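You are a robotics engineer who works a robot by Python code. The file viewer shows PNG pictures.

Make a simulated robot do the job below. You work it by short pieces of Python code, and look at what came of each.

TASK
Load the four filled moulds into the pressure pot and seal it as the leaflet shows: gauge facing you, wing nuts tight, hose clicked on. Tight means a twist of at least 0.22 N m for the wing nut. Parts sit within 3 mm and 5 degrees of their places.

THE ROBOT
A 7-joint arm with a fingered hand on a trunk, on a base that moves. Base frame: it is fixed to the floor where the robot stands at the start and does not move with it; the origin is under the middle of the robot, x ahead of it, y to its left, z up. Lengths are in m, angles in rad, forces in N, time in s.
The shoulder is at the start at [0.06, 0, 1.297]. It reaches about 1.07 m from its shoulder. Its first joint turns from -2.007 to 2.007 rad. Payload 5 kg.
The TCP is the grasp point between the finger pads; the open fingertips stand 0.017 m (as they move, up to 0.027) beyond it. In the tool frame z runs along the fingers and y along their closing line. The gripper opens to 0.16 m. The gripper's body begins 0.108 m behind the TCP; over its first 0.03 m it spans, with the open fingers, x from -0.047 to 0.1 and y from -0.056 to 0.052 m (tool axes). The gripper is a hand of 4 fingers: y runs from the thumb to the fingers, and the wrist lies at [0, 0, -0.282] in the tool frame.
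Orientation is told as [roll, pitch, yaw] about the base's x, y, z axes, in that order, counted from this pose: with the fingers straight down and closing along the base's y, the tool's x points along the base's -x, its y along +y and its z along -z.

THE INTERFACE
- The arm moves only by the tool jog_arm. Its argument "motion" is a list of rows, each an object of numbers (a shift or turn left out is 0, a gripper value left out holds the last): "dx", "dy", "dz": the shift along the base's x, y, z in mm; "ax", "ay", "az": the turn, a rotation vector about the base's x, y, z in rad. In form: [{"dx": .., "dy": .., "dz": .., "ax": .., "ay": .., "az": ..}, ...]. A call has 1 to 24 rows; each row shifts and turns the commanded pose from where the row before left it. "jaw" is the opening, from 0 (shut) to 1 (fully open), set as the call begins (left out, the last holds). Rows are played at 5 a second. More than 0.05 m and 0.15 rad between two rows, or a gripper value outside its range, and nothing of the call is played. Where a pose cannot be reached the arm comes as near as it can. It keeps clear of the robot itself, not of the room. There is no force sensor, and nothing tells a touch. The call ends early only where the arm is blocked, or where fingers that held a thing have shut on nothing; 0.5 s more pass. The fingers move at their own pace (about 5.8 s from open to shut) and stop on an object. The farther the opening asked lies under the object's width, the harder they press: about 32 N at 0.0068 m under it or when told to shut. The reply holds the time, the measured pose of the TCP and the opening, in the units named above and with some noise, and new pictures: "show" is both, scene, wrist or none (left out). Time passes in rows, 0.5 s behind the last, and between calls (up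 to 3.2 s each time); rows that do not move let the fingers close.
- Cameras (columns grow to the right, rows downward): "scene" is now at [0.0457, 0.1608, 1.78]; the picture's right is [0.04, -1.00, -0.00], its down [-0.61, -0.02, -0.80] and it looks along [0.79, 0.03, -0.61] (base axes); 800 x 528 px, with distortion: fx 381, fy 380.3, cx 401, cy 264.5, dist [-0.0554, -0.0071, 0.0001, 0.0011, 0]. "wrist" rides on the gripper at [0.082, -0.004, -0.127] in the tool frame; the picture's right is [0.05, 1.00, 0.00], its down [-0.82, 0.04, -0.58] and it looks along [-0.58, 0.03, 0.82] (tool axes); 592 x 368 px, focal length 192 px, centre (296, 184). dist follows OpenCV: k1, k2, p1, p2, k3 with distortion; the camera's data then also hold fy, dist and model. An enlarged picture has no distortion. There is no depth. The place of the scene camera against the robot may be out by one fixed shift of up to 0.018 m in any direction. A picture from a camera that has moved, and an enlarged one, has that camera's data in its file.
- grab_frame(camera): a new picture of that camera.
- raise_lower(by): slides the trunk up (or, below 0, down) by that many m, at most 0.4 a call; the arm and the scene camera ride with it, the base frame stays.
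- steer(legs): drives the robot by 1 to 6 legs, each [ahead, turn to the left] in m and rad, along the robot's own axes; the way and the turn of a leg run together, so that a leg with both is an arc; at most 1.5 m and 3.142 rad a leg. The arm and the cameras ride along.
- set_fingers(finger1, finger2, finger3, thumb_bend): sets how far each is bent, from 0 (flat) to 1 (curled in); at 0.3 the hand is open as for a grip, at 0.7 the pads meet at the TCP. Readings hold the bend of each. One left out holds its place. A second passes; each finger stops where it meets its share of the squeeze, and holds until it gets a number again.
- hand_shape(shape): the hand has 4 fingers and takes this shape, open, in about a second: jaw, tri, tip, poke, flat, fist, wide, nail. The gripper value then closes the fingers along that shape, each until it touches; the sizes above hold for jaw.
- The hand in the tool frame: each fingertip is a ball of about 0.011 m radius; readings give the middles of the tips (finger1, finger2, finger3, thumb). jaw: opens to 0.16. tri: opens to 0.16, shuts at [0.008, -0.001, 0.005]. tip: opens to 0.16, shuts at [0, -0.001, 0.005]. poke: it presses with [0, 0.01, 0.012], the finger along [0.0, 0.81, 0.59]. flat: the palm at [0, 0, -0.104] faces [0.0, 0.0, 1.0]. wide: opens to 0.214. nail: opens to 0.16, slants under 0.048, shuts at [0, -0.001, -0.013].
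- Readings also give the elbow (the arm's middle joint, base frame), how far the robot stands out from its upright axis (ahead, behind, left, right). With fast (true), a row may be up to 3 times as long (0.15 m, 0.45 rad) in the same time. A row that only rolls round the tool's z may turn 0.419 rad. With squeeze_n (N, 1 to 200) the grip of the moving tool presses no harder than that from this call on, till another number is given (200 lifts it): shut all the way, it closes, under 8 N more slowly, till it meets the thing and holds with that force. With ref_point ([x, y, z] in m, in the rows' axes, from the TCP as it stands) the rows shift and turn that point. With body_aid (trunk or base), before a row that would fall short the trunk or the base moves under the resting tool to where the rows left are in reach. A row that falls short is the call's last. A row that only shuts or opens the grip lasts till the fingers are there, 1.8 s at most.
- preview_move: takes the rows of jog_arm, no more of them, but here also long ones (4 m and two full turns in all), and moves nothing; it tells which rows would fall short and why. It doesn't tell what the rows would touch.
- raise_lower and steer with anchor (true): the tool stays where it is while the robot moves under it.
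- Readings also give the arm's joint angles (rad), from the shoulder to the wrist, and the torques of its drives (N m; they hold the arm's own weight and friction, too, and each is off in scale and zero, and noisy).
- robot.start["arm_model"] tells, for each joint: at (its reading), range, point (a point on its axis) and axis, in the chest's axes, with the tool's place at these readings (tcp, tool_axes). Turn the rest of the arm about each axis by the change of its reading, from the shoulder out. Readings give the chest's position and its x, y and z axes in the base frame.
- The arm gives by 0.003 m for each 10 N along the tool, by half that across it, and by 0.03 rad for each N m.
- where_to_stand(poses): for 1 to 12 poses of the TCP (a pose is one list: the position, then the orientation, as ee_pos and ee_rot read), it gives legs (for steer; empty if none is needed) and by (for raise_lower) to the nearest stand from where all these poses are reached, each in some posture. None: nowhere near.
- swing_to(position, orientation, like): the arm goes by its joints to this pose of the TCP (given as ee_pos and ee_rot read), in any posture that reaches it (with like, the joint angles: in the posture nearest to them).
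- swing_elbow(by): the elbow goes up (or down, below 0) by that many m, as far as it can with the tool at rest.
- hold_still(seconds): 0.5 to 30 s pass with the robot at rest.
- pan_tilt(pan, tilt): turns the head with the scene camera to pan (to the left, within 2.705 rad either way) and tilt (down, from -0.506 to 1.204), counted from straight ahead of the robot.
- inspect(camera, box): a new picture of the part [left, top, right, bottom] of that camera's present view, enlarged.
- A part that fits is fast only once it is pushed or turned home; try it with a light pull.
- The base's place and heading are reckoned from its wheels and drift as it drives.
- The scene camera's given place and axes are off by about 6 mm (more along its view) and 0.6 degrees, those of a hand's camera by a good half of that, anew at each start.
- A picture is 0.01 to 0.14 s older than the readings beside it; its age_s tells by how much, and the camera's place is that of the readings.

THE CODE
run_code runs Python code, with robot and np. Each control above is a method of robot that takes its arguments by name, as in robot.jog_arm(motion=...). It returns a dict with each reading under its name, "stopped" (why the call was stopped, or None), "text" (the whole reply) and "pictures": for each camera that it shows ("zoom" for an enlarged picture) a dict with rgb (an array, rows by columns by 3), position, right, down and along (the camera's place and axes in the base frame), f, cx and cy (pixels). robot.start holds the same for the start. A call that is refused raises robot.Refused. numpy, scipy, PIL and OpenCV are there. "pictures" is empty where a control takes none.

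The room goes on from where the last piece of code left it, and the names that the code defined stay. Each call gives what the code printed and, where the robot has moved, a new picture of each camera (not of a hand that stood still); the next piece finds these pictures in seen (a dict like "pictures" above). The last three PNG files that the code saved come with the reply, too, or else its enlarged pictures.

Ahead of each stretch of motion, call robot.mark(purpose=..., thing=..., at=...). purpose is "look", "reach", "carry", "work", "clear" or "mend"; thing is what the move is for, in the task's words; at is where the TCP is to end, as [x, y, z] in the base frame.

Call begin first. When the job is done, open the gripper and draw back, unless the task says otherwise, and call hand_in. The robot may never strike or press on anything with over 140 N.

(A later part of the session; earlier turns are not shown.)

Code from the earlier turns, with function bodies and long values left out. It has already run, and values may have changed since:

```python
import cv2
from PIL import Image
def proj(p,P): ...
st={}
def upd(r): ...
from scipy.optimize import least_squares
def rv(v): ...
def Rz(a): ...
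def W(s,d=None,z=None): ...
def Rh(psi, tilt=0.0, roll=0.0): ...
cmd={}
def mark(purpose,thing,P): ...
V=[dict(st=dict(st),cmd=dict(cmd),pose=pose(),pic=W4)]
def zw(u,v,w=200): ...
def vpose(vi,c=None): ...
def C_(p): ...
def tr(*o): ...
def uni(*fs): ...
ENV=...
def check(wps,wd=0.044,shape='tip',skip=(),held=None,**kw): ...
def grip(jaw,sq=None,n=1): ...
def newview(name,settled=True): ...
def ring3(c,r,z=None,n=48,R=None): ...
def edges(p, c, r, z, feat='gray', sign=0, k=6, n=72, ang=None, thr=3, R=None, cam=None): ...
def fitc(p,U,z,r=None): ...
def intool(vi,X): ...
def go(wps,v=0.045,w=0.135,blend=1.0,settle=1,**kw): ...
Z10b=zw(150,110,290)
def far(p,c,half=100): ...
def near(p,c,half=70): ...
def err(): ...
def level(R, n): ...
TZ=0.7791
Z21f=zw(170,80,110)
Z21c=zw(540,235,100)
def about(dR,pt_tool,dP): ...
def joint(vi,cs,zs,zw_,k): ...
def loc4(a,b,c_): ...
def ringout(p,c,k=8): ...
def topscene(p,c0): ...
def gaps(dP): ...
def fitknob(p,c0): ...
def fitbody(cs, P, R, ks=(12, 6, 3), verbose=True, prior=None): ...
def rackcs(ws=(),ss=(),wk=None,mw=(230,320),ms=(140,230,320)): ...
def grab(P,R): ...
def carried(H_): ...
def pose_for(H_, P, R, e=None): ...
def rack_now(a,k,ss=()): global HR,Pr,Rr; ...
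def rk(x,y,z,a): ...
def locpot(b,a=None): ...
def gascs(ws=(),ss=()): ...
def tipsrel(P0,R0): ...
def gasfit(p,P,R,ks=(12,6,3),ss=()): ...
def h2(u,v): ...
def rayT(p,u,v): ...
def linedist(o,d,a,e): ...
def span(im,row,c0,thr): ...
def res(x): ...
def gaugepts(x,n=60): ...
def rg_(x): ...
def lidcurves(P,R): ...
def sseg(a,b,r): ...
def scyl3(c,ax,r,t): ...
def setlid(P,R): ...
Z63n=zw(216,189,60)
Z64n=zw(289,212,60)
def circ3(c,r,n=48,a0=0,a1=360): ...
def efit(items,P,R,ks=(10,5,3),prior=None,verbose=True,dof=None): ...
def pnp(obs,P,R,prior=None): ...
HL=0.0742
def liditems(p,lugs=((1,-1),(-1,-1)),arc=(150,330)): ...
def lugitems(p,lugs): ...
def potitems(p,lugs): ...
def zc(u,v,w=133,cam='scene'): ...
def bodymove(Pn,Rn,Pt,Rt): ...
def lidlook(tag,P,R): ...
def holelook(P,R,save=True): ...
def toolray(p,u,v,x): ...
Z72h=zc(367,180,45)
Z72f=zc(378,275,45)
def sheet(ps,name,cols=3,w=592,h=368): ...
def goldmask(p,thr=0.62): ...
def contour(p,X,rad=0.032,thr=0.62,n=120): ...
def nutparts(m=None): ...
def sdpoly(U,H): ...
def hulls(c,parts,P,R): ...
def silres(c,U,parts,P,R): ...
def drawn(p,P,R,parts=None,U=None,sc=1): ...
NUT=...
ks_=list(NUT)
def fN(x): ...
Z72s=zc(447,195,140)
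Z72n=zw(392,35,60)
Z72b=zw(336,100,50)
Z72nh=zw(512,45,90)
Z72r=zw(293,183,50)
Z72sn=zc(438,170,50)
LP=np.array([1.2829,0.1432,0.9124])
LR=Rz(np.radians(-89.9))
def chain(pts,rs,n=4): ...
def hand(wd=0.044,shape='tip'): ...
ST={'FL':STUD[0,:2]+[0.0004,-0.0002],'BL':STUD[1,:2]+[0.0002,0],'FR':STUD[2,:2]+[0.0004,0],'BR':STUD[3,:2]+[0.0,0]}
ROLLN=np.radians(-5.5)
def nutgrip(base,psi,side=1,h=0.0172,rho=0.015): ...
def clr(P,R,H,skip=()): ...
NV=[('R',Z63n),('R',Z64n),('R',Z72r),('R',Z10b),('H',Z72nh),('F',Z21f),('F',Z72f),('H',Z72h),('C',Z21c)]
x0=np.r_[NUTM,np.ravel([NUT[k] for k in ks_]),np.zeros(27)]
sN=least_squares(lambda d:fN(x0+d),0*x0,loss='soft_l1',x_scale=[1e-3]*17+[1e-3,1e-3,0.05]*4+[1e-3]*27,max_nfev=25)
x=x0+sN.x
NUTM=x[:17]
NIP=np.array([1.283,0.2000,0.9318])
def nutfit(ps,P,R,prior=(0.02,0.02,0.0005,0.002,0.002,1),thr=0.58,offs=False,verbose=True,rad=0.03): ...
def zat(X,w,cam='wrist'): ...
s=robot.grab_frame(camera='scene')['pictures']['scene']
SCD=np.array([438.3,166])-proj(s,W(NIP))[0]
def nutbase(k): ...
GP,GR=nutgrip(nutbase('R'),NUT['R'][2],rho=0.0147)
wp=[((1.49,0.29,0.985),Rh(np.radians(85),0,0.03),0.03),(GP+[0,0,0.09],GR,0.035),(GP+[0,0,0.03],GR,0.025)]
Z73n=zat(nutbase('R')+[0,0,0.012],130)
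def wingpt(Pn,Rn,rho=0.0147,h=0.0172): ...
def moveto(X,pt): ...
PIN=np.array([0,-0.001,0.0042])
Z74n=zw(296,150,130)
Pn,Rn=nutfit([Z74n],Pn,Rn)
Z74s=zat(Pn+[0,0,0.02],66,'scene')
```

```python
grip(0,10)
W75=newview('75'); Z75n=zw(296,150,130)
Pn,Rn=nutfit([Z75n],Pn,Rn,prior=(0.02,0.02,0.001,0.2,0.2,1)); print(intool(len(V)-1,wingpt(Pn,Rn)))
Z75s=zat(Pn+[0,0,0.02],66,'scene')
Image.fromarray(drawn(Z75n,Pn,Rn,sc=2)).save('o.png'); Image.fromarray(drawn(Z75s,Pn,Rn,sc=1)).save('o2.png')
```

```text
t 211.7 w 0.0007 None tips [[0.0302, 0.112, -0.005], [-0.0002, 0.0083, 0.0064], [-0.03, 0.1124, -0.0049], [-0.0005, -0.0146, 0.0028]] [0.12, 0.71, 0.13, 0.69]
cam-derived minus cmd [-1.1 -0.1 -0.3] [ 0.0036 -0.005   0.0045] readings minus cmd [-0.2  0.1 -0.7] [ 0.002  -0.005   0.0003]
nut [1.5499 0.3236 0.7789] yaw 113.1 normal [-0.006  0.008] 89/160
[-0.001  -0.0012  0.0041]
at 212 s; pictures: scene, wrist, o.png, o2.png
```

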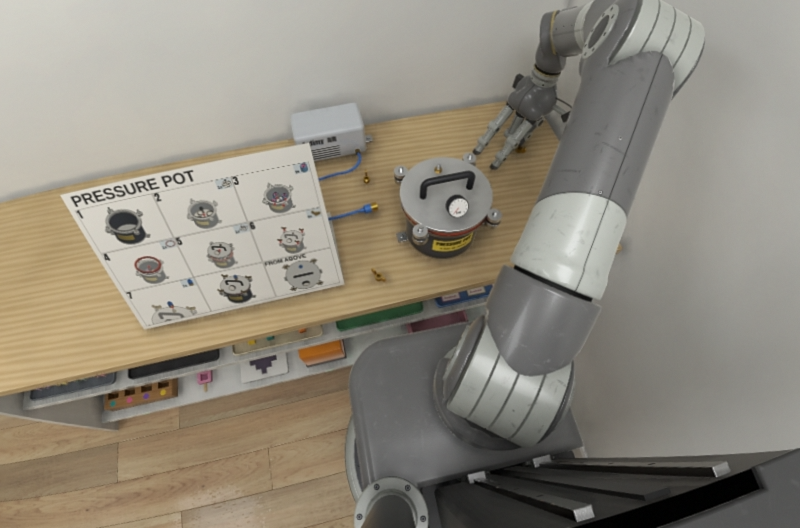

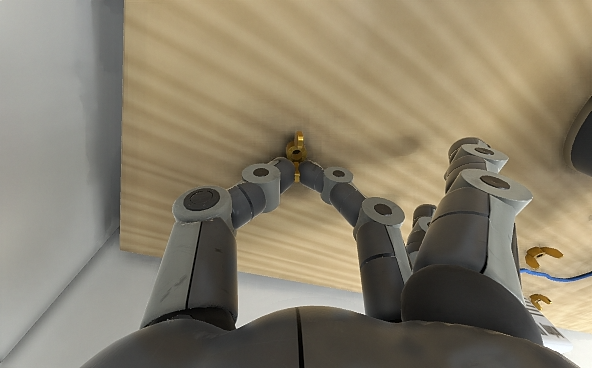

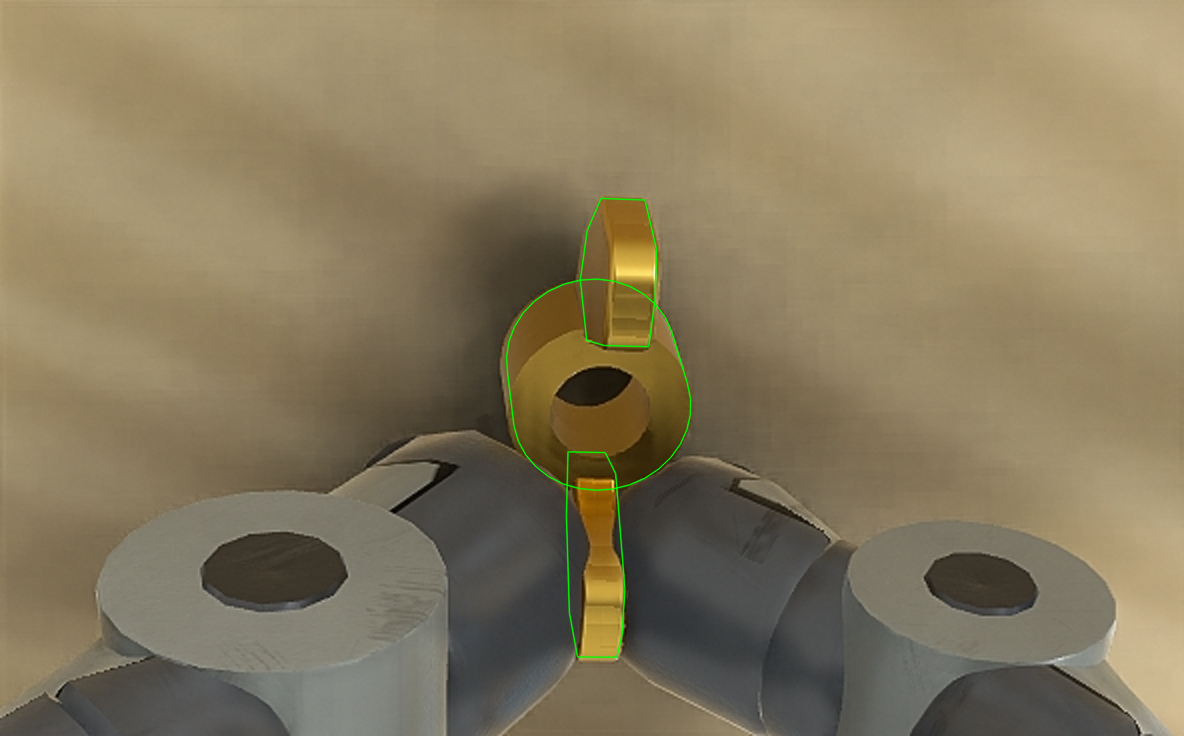

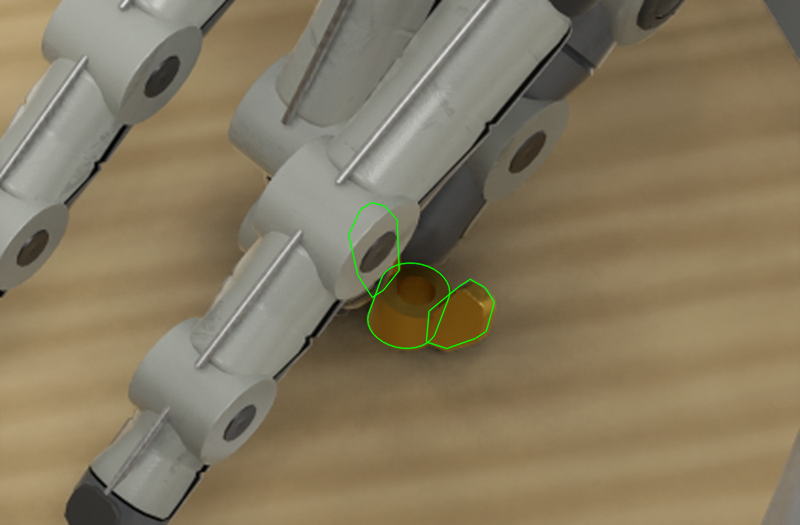

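```python
HN=grab(Pn,Rn)
GP2,GR2=nutgrip(np.r_[ST['BR'],0.9255],np.radians(70))
mark('carry','wing nut',GP2)
go([(cmd['P']+[0,0,0.024],None,0.008)],settle=0)
W76=newview('76'); Z76n=zw(296,150,130)
Pn,Rn=nutfit([Z76n],*carried(HN),prior=(0.02,0.02,0.001,0.2,0.2,1),thr=0.55); print(intool(len(V)-1,wingpt(Pn,Rn)),st['fingertips'])
Z76s=zat(Pn+[0,0,0.02],66,'scene')
Image.fromarray(drawn(Z76n,Pn,Rn,sc=2)).save('o.png'); Image.fromarray(drawn(Z76s,Pn,Rn,sc=1)).save('o2.png')
```

```text
t 213.0 stop None | cmd [1.5442 0.336  0.8247] fk-cmd [-0.5  1.7 -0.5] ee-cmd [-0.4  1.2 -1.8] rot err [ 0.003 -0.003  0.001] w 0.0007
   q [0.667, 0.958, 0.304, 1.208, -0.572, 1.276, -2.761] tau [-1.84, -28.32, 1.13, -12.25, -0.06, 0.35, 0.02] chest z 1.0862 elbow [1.427 0.021 1.278]
cam-derived minus cmd [-1.2  1.7 -2.8] [ 0.0037 -0.0048  0.002 ] readings minus cmd [-0.4  1.4 -1.1] [ 0.0029 -0.0026  0.0013]
nut [1.5498 0.3252 0.8018] yaw 113.1 normal [-0.018 -0.007] 100/160
[-0.0009 -0.001   0.004 ] [[0.0303, 0.0994, 0.0025], [-0.0002, 0.0083, 0.0064], [-0.0309, 0.0998, 0.0033], [0.0001, -0.0132, 0.0031]]
at 213 s; pictures: scene, wrist, o.png, o2.png
```

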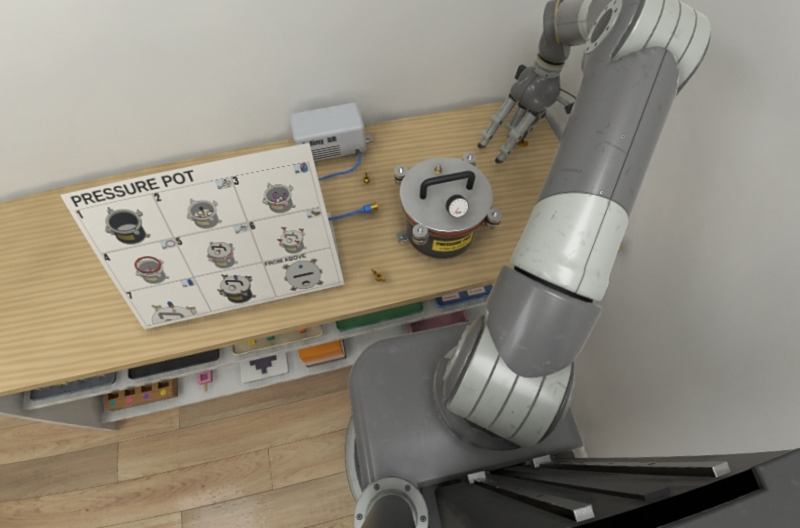

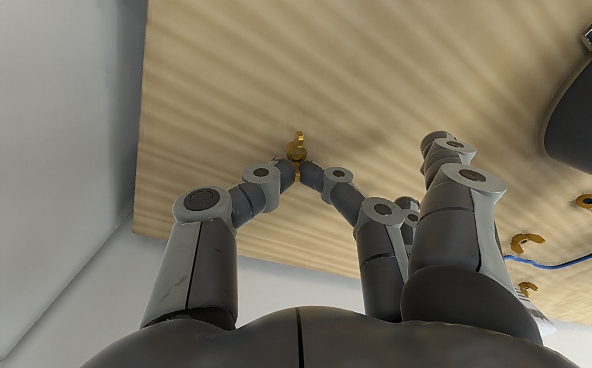

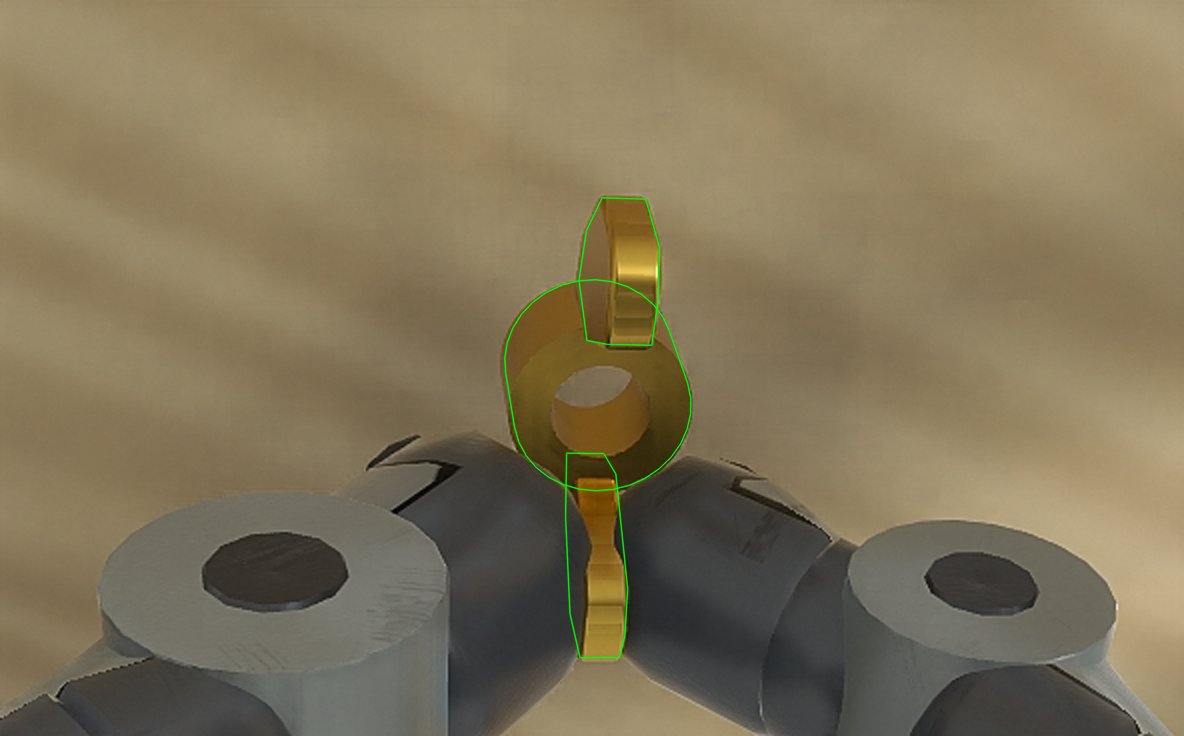

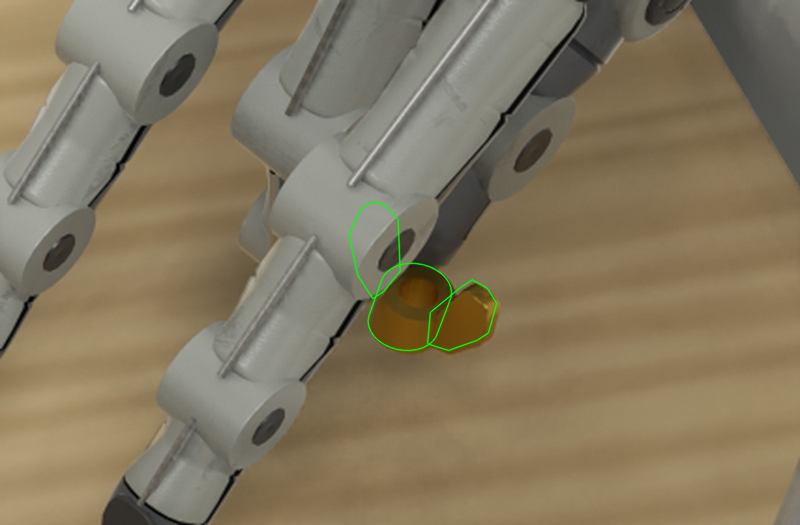

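```python
Pv,Rv=vpose(len(V)-2); HN=(HN[0],Rv.T@Rz(np.radians(113.1)))
def nutpose(H,base,psi):
    """hand pose that holds the nut level at base, hand heading psi"""
    R=Rh(psi,0,ROLLN); n=R@H[1][:,2]; R=level(R,n)
    return np.array(base,float)-R@H[0],R
P1,R1=nutpose(HN,np.r_[ST['BR'],0.9255+0.007],np.radians(70)); print(P1,(R1@HN[1])[:,2])
wp=[(cmd['P']+[-0.008,-0.005,0.09],Rh(np.radians(105),0,ROLLN),0.03),((1.48,0.30,0.975),Rh(np.radians(85),0,ROLLN),0.04),(P1+[0.015,0.01,0.018],R1,0.035),(P1+[0.001,0,0.0005],R1,0.012)]
check(wp,wd=0.003,shape='droop')
go(wp)
def studlook(tag,H,k,P=None,R=None):
    newview(tag); n=zw(296,150,100); s=zat(np.r_[ST[k],0.93],50,'scene')
    P,R=carried(H) if P is None else (P,R)
    print('carried',P.round(4),R[:2,2].round(3))
    Pw,Rw=nutfit([n],P,R,prior=(0.02,0.02,0.0005,0.05,0.05,1),thr=0.55)
    a=drawn(n,Pw,Rw,sc=2); b=drawn(s,Pw,Rw,sc=1)
    for p,im,sc in ((n,a,2),(s,b,1)):
        for X,col in ((ring3(ST[k],0.0031,0.9255,n=24),(255,0,255)),(ring3(LUG[k],0.014,0.9124,n=60),(0,255,255))):
            for u in proj(C_(p),X): cv2.circle(im,tuple(np.round((u+0.5)*sc-0.5).astype(int)),1,col,-1)
    Image.fromarray(a).save('o.png'); Image.fromarray(b).save('o2.png')
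    return Pw,Rw,n,s
LUG={k:(LP+LR@[a*HL,b*HL,0])[:2] for k,(a,b) in dict(FL=(1,-1),BL=(-1,-1),BR=(-1,1),FR=(1,1)).items()}
Pn,Rn,Z77n,Z77s=studlook('77',HN,'BR')
```

```text
[1.3639 0.2296 0.9536] [ 0.0957 -0.0288  0.995 ]
14 rows; clearance [(12, 'nutR', 'th', 0), (14, 'studs', 'th', 13), (23, 'lid', 'th', 13), (34, 'table', 'th', 0), (37, 'nipple', 'f1', 13), (40, 'gasket', 'f2', 13)]
   q end [ 0.63  0.34  0.3   1.9  -0.18  1.09 -1.97  0.  ] min [ 0.63  0.34  0.3   1.21 -0.57  1.09 -2.76  0.  ] max [ 0.67  0.94  0.3   1.9  -0.18  1.4  -1.97  0.  ]
14 rows: every row is in reach
t 216.0 stop None | cmd [1.3649 0.2296 0.9541] fk-cmd [-1.1 -0.6 -2. ] ee-cmd [-1.1  0.2 -1.5] rot err [-0.     0.004 -0.   ] w 0.0007
   q [0.623, 0.342, 0.297, 1.908, -0.173, 1.08, -1.97] tau [-1.92, -17.86, -0.3, -11.94, 0.18, 0.26, 0.1] chest z 1.0863 elbow [ 1.306 -0.106  1.442]
cam-derived minus cmd [-1.4 -0.3 -3.2] [-0.0012  0.0022  0.0022] readings minus cmd [-1.1 -0.2 -1.8] [-0.0002  0.0039 -0.0001]
carried [1.3574 0.2168 0.9308] [ 0.099 -0.028]
nut [1.357  0.2167 0.9308] yaw 75.3 normal [0.179 0.012] 69/160
at 216 s; pictures: scene, wrist, o.png, o2.png
```

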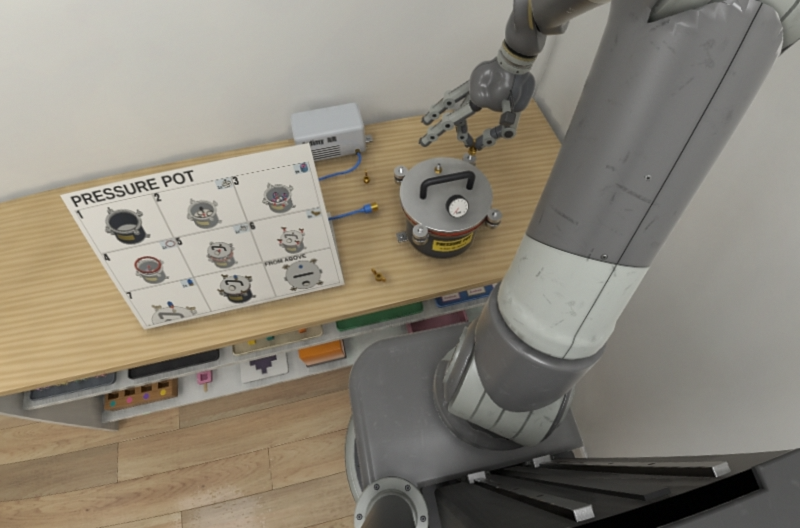

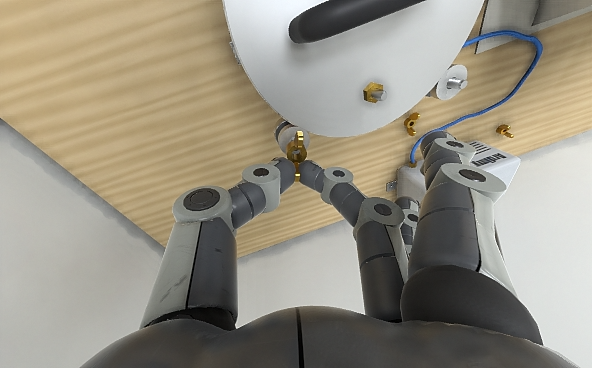

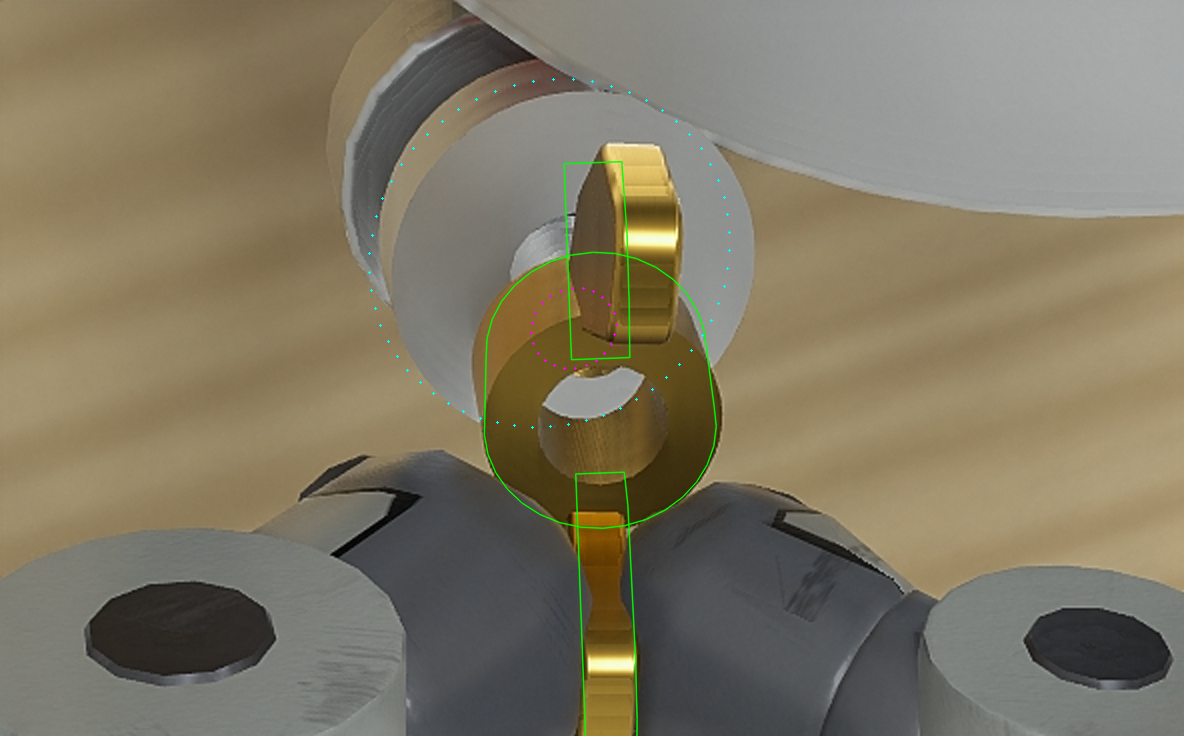

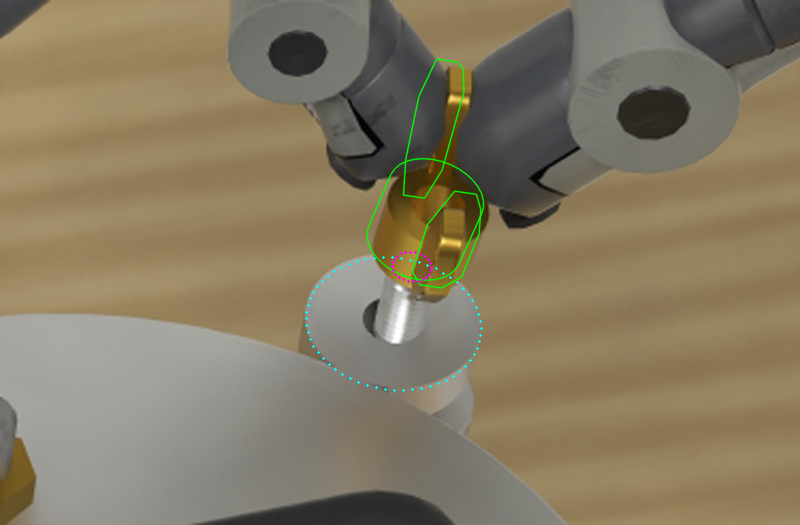

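```python
def lev(R,n):
    ax=np.cross(n,[0,0,1.]); s=np.linalg.norm(ax); return rv(ax/max(s,1e-12)*np.arcsin(s))@R
def nutpose(H,base,psi):
    R=Rh(psi,0,ROLLN); R=lev(R,R@H[1][:,2]); return np.array(base,float)-R@H[0],R
LK=dict(FL=(1,-1),BL=(-1,-1),BR=(-1,1),FR=(1,1))
def lugring(p,k,sg=0,half=140):
    a,b=LK[k]; an=np.degrees(np.arctan2(b,a)); return (p,*circ3((a*HL,b*HL,0),0.014,70,an-half,an+half),'gray',sg)
def paint(p,im,sc,curves):
    for X,col in curves:
        for u in proj(C_(p),X): cv2.circle(im,tuple(np.round((u+0.5)*sc-0.5).astype(int)),1,col,-1)
    return im
def lidoff(n,w,k):
    """where the wrist pictures put the lid, minus where it is"""
    P,R=efit([(w,*circ3((0,0,-0.0006),0.0916,200),'blue',-1)]+[lugring(w,kk) for kk in LK],LP,LR,ks=(8,4),prior=[0.003,0.003,0.001,0.002,0.002,0.002],verbose=False)
    P,R=efit([lugring(n,k,half=175),(w,*circ3((0,0,-0.0006),0.0916,200),'blue',-1)]+[lugring(w,kk) for kk in LK if kk!=k],P,R,ks=(6,3,3),prior=[0.003,0.003,0.001,0.002,0.002,0.002])
    a,b=LK[k]; return P+R@[a*HL,b*HL,0]-(LP+LR@[a*HL,b*HL,0])
def nutedges(p):
    return [(p,*circ3((0,0,0.0104),0.0076,30,25,155),'gray',0),(p,*circ3((0,0,0.0104),0.0076,30,205,335),'gray',0),(p,*circ3((0,0,0.0104),0.0041,40),'gray',0)]
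def studlook(tag,H,k,new=True):
    if new: newview(tag)
    n=zw(296,148,100); w=zw(330,110,360); s=zat(np.r_[ST[k],0.93],50,'scene')
    P,R=carried(H); off=lidoff(n,w,k)
    print('carried',P.round(4),R[:2,2].round(3),'lid off',(off*1e3).round(1),'=> nut-stud',((P-off-np.r_[ST[k],0.9255])*1e3).round(1))
    cv=lambda o:((ring3(ST[k],0.0031,0.9255,n=24)+o,(255,0,255)),(ring3(LUG[k],0.014,0.9124,n=60)+o,(0,255,255)))
    Image.fromarray(paint(n,drawn(n,P,R,sc=2),2,cv(off))).save('o.png'); Image.fromarray(paint(s,drawn(s,P-off,R,sc=1),1,cv(0))).save('o2.png')
    return P-off,R,n,s
Pn,Rn,Z77n,Z77s=studlook('77',HN,'BR',False)
```

```text
pose [1.2817 0.1438 0.9146] yaw -89.88 normal [-0.003  0.001] ['43/49', '63/87', '63/68']
carried [1.3574 0.2168 0.9308] [ 0.099 -0.028] lid off [-1.2  0.6  2.4] => nut-stud [ 0.9 -0.8  2.9]
at 216 s; pictures: o.png, o2.png
```

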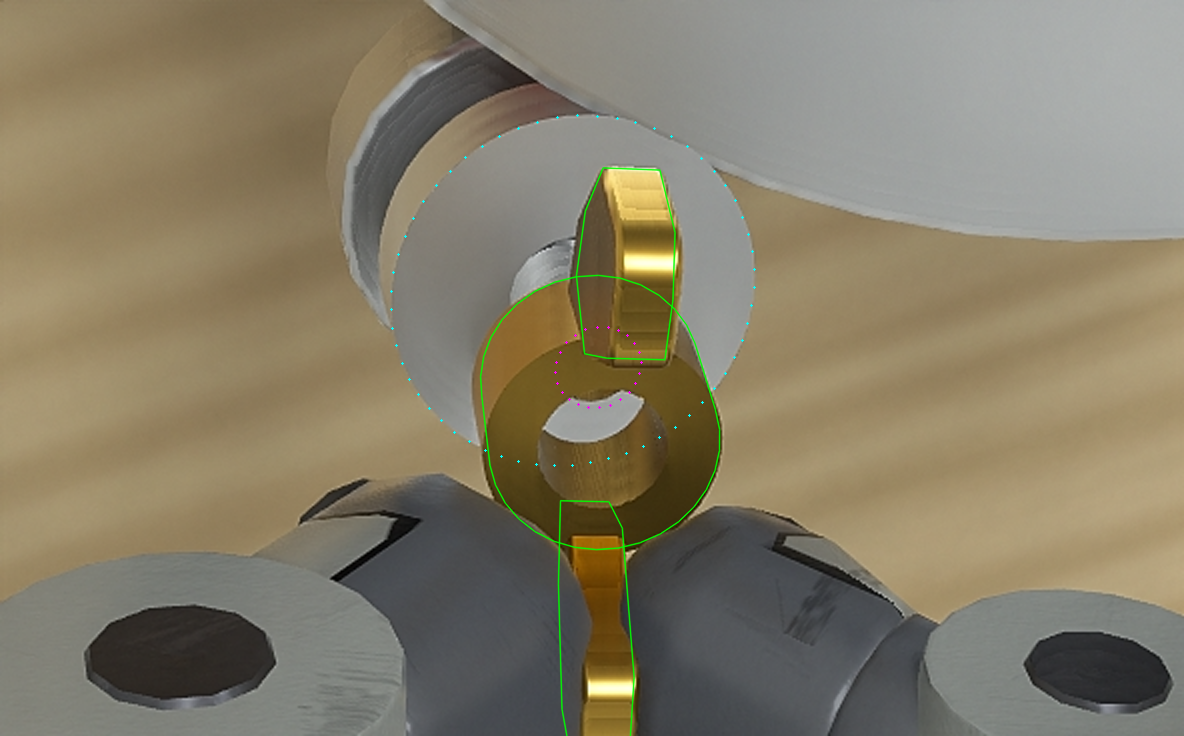

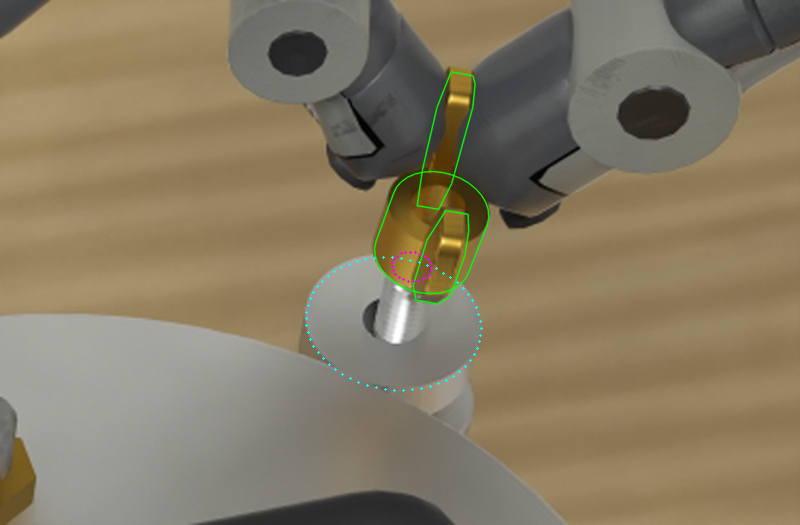

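```python
P74=np.array([1.5489,0.3235,0.7787])
for nm,r0,z_,f,ang in (('hole top',0.0041,0.0105,'gray',None),('hub top',0.0078,0.0105,'blue',far(Z74n,P74,95)),('hub bottom',0.0078,0.0,'blue',near(Z74n,P74,80)),('hole bottom',0.0041,0,'gray',far(Z74n,P74,50))):
    U=edges(Z74n,P74[:2],r0,P74[2]+z_,f,0,k=3,n=80,ang=ang,thr=1); print(nm,fitc(Z74n,U,P74[2]+z_))
def nutedges(p,P,R):
    o=R.T@(C_(p)['position']-P); a=np.degrees(np.arctan2(o[1],o[0]))
    return [(p,*circ3((0,0,0.0105),0.0079,30,a+95,a+150),'blue',0),(p,*circ3((0,0,0.0105),0.0079,30,a-150,a-95),'blue',0),(p,*circ3((0,0,0.0105),0.0042,30,a-50,a+50),'blue',0),
            (p,*circ3((0,0,0.0),0.0042,30,a+130,a+230),'blue',0),(p,*circ3((0,0,0.0),0.0079,20,25,a+85),'blue',0),(p,*circ3((0,0,0.0),0.0079,20,a-85,-25),'blue',0)]
def flipx(R):  # body x toward the hand camera
    return R if R[:,0]@cmd['R'][:,0]>0 else R@Rz(np.pi)
Pv,Rv=vpose(Z74n['vi']); Rq=Rz(np.radians(114+180))
efit(nutedges(Z74n,P74,Rq),P74,Rq,ks=(5,3),prior=[1,1,0.0002,1,1,0.002])
Pc_,Rc_=carried(HN); Rc_=flipx(Rc_)
Pq,Rq=efit(nutedges(Z77n,Pc_,Rc_),Pc_,Rc_,ks=(6,3),prior=[1,1,0.0002,1,1,0.002]); print(Pc_,Rc_[:2,2])
Image.fromarray(drawn(Z77n,Pq,Rq,sc=2)).save('o.png')
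```

```text
hole top (array([1.5489, 0.3235, 0.0043]), '80/80')
hub top (array([1.5489, 0.3236, 0.0081]), '76/80')
hub bottom (array([1.5491, 0.3233, 0.0077]), '72/74')
hole bottom (array([1.5488, 0.3237, 0.0043]), '80/80')
pose [1.5496 0.3229 0.7803] yaw -66.00 normal [-0.011  0.014] ['29/30', '30/30', '29/30', '29/30', '14/20', '5/17']
pose [1.3579 0.2169 0.9314] yaw -111.01 normal [ 0.064 -0.076] ['8/30', '30/30', '19/30', '30/30', '20/20', '8/13']
[1.3574 0.2168 0.9308] [ 0.099  -0.0283]
at 216 s; pictures: o.png
```

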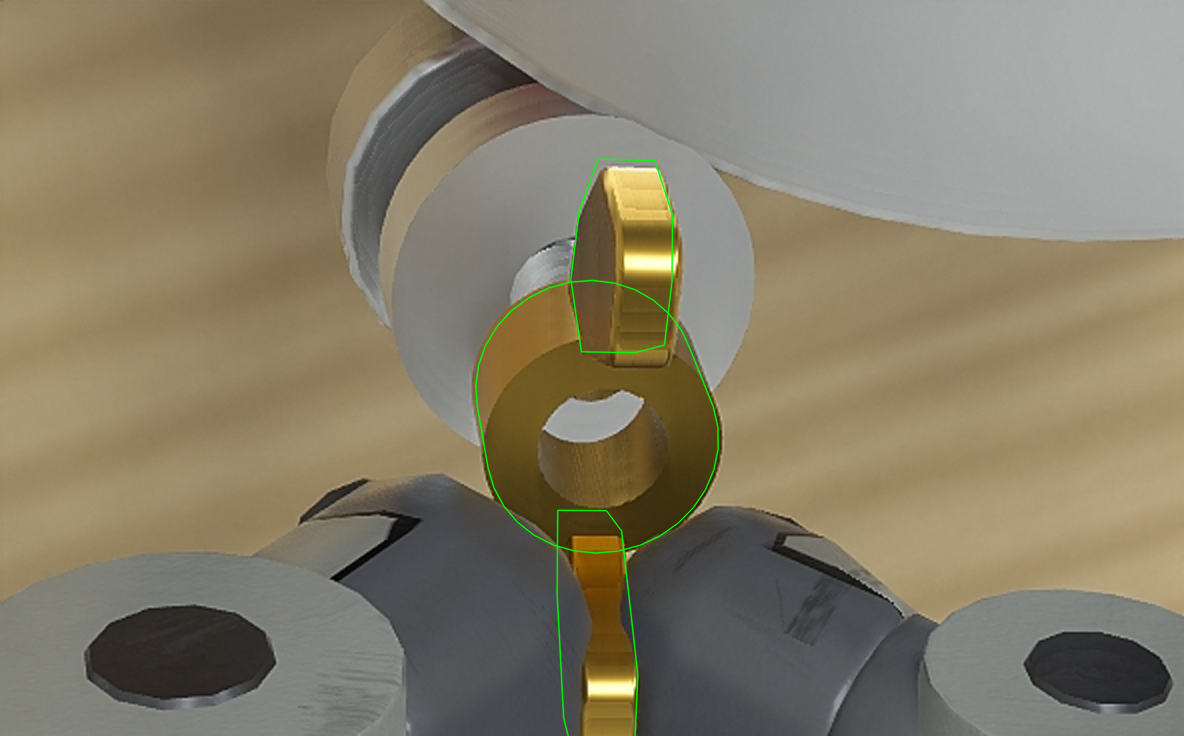

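```python
NUTM[:3]=[0.008,0.0102,0.0019]
def nutedges(p,P,R):
    o=R.T@(C_(p)['position']-P); a=np.degrees(np.arctan2(o[1],o[0]))
    return [(p,*circ3((0,0,0.0102),0.0081,30,a+95,a+135),'blue',0),(p,*circ3((0,0,0.0102),0.0081,30,a-135,a-95),'blue',0),(p,*circ3((0,0,0.0102),0.0043,30,a-50,a+50),'blue',0),
            (p,*circ3((0,0,0.0),0.0043,30,a+130,a+230),'blue',0),(p,*circ3((0,0,0.0),0.008,20,25,a+85),'blue',0),(p,*circ3((0,0,0.0),0.008,20,a-85,-25),'blue',0)]
Pv,Rv=vpose(Z76n['vi']); HN=(Rv.T@(np.array([1.5498,0.3252,0.8018])-Pv),Rv.T@rv([0.007,-0.018,0])@Rz(np.radians(113.1+180)))
Pc_,Rc_=carried(HN); Pn=Pc_-np.array([-0.0011,0.0002,0.002]); print((Pn-np.r_[ST['BR'],0.9255])*1e3,Rc_[:2,2])
P2,R2=bodymove(Pn,Rc_,np.r_[ST['BR'],0.9275],lev(Rc_,Rc_[:,2]))
go([(P2,R2)],w=0.05)
Pn,Rn,Z78n,Z78s=studlook('78',HN,'BR')
```

```text
[ 1.0322 -0.4276  3.367 ] [ 0.0806 -0.0192]
t 217.2 stop None | cmd [1.3618 0.2305 0.9529] fk-cmd [-1.4  0.2 -0.2] ee-cmd [-1.5 -0.4 -1.7] rot err [0.001 0.001 0.   ] w 0.0007
   q [0.553, 0.326, 0.278, 1.916, -0.26, 1.059, -1.857] tau [-0.78, -17.05, -0.74, -11.88, 0.11, 0.19, 0.02] chest z 1.0863 elbow [ 1.296 -0.102  1.439]
cam-derived minus cmd [-2.2 -0.1 -2.2] [-0.0015 -0.0005  0.0025] readings minus cmd [-1.4 -0.1 -0.9] [0.0009 0.0005 0.0005]
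pose [1.2817 0.1435 0.9148] yaw -89.91 normal [-0.005  0.002] ['26/36', '74/91', '63/70']
carried [1.3558 0.2174 0.9304] [-0.003 -0.001] lid off [-1.2  0.3  2.6] => nut-stud [-0.7  0.1  2.3]
at 217 s; pictures: scene, wrist, o.png, o2.png
```

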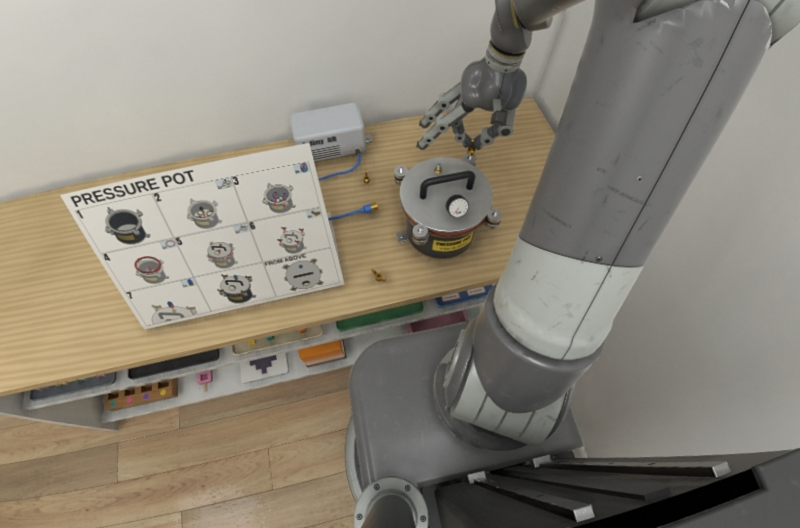

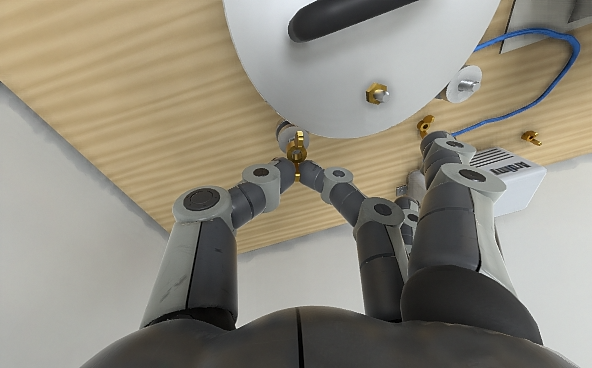

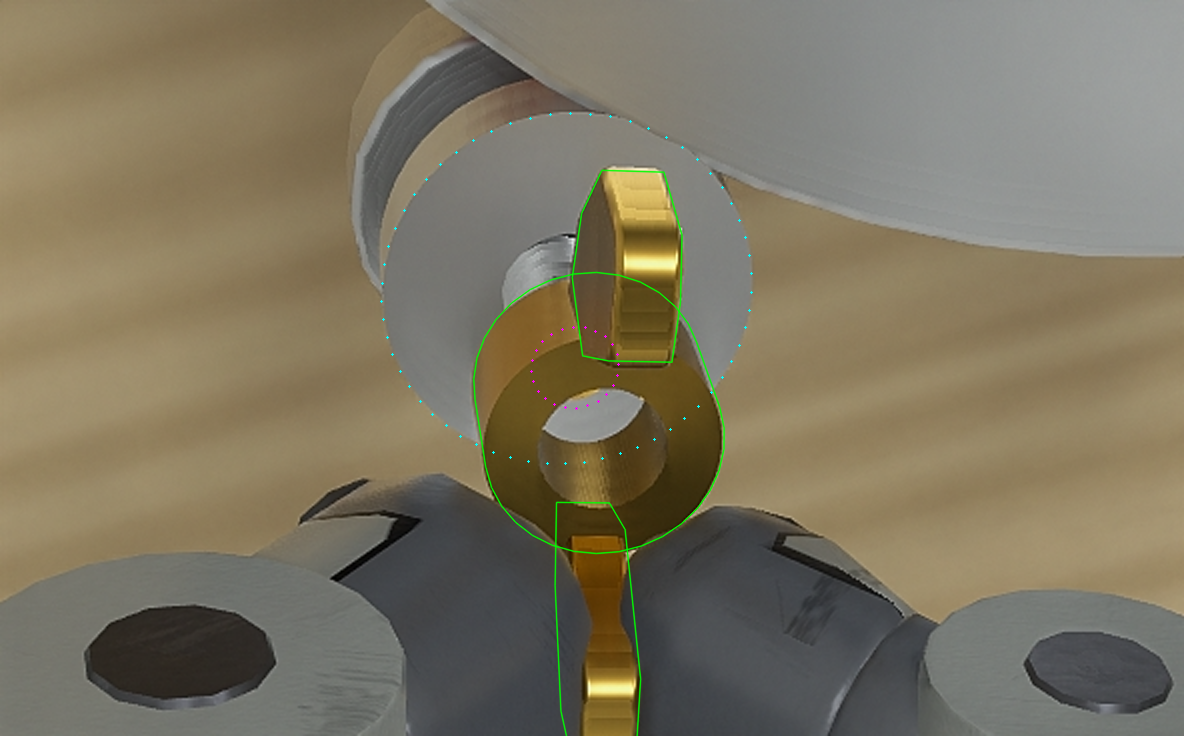

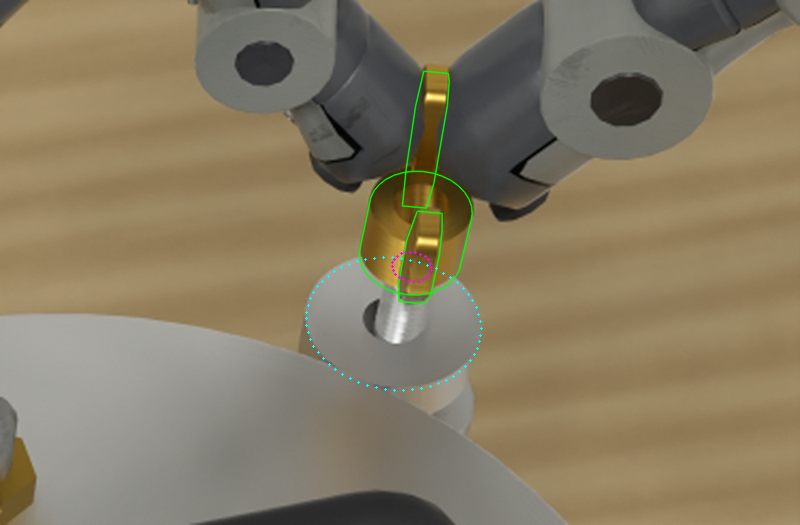

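```python
go([(cmd['P']+[0.0006,-0.0005,-0.002],None,0.002),(cmd['P']+[0.0006,-0.0005,-0.0065],None,0.0023)],blend=0.0 if False else 1.0,settle=0)
Pn,Rn,Z79n,Z79s=studlook('79',HN,'BR'); print(st['fingertips'])
```

```text
t 218.5 stop None | cmd [1.3624 0.23   0.9464] fk-cmd [-1.2  0.4 -1.3] ee-cmd [-3.2 -0.1 -3.5] rot err [0.    0.001 0.   ] w 0.0007
   q [0.553, 0.337, 0.276, 1.923, -0.255, 1.038, -1.852] tau [-2.04, -17.01, -0.83, -11.16, 0.19, 0.04, 0.17] chest z 1.0862 elbow [ 1.299 -0.102  1.436]
cam-derived minus cmd [-0.4  0.6 -3. ] [-0.0019 -0.      0.0036] readings minus cmd [-2.2  0.2 -2.4] [0.     0.0013 0.0001]
pose [1.2822 0.1439 0.9135] yaw -89.85 normal [-0.001  0.002] ['45/53', '71/90', '63/69']
carried [1.3565 0.2173 0.9226] [-0.003  0.   ] lid off [-0.7  0.8  1.1] => nut-stud [-0.4 -0.5 -4. ]
[[0.0303, 0.0994, 0.0025], [-0.0002, 0.0083, 0.0064], [-0.0309, 0.0998, 0.0033], [0.0001, -0.0132, 0.0031]]
at 219 s; pictures: scene, wrist, o.png, o2.png
```

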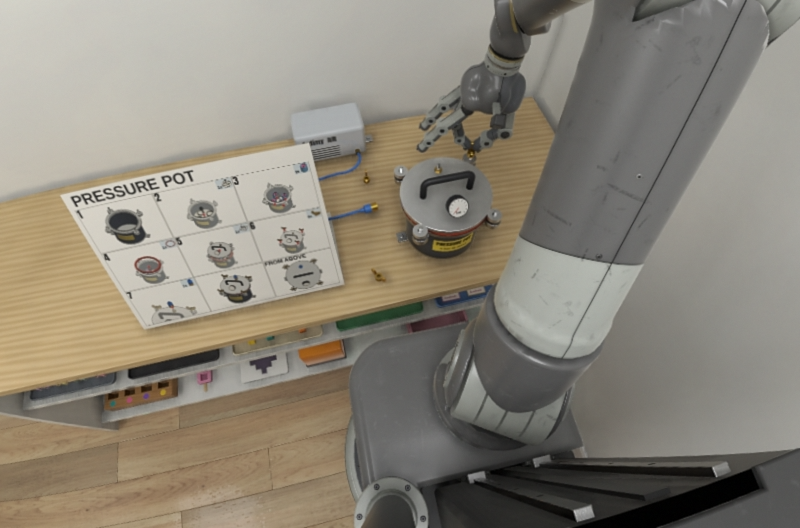

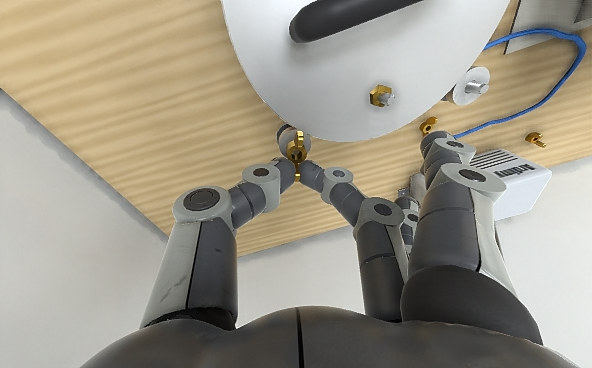

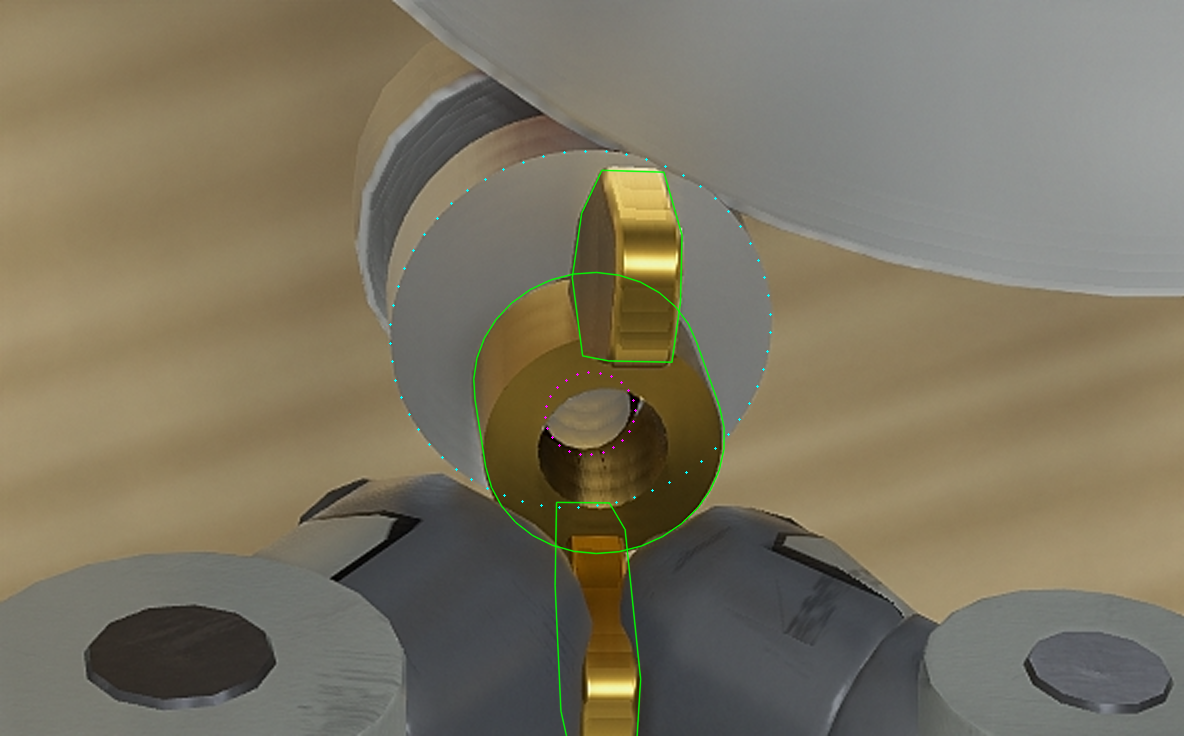

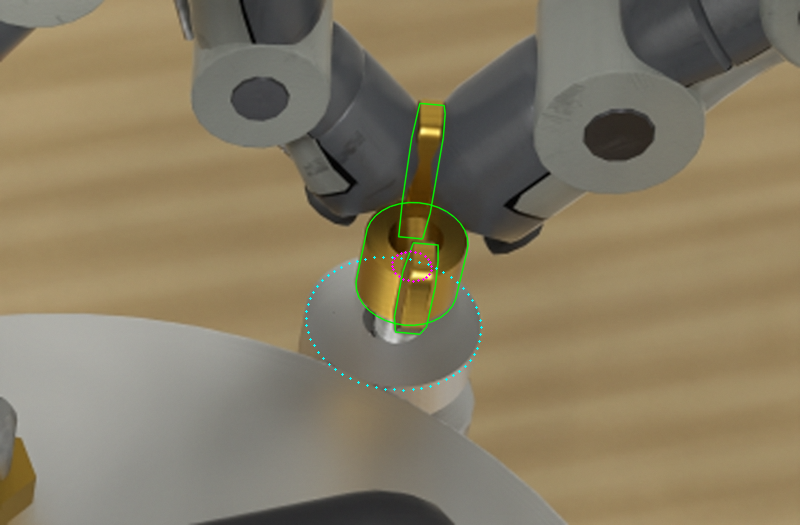

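```python
go([(cmd['P']+[0.0003,0,-0.0035],None,0.0018)],settle=0)
Pn,Rn,Z80n,Z80s=studlook('80',HN,'BR'); print(st['fingertips'])
```

```text
t 219.6 stop None | cmd [1.3627 0.23   0.9429] fk-cmd [-1.6  0.1 -1.5] ee-cmd [-1.4 -0.6 -2.7] rot err [-0.     0.001  0.001] w 0.0004
   q [0.553, 0.342, 0.276, 1.927, -0.253, 1.028, -1.85] tau [-1.93, -17.2, -0.81, -11.85, -0.01, -0.15, 0.22] chest z 1.0863 elbow [ 1.3   -0.098  1.436]
cam-derived minus cmd [-1.3  0.3 -1.8] [-0.0013  0.0009  0.0035] readings minus cmd [-1.5 -0.2 -2.1] [-0.0001  0.0015  0.0007]
pose [1.2821 0.1439 0.9144] yaw -89.82 normal [-0.001  0.001] ['34/54', '59/88', '63/67']
carried [1.3569 0.2169 0.9197] [-0.002 -0.   ] lid off [-0.9  0.8  2. ] => nut-stud [ 0.2 -0.8 -7.8]
[[0.0303, 0.0994, 0.0025], [-0.0002, 0.0083, 0.0064], [-0.0309, 0.0998, 0.0033], [0.0001, -0.0132, 0.0031]]
at 220 s; pictures: scene, wrist, o.png, o2.png
```

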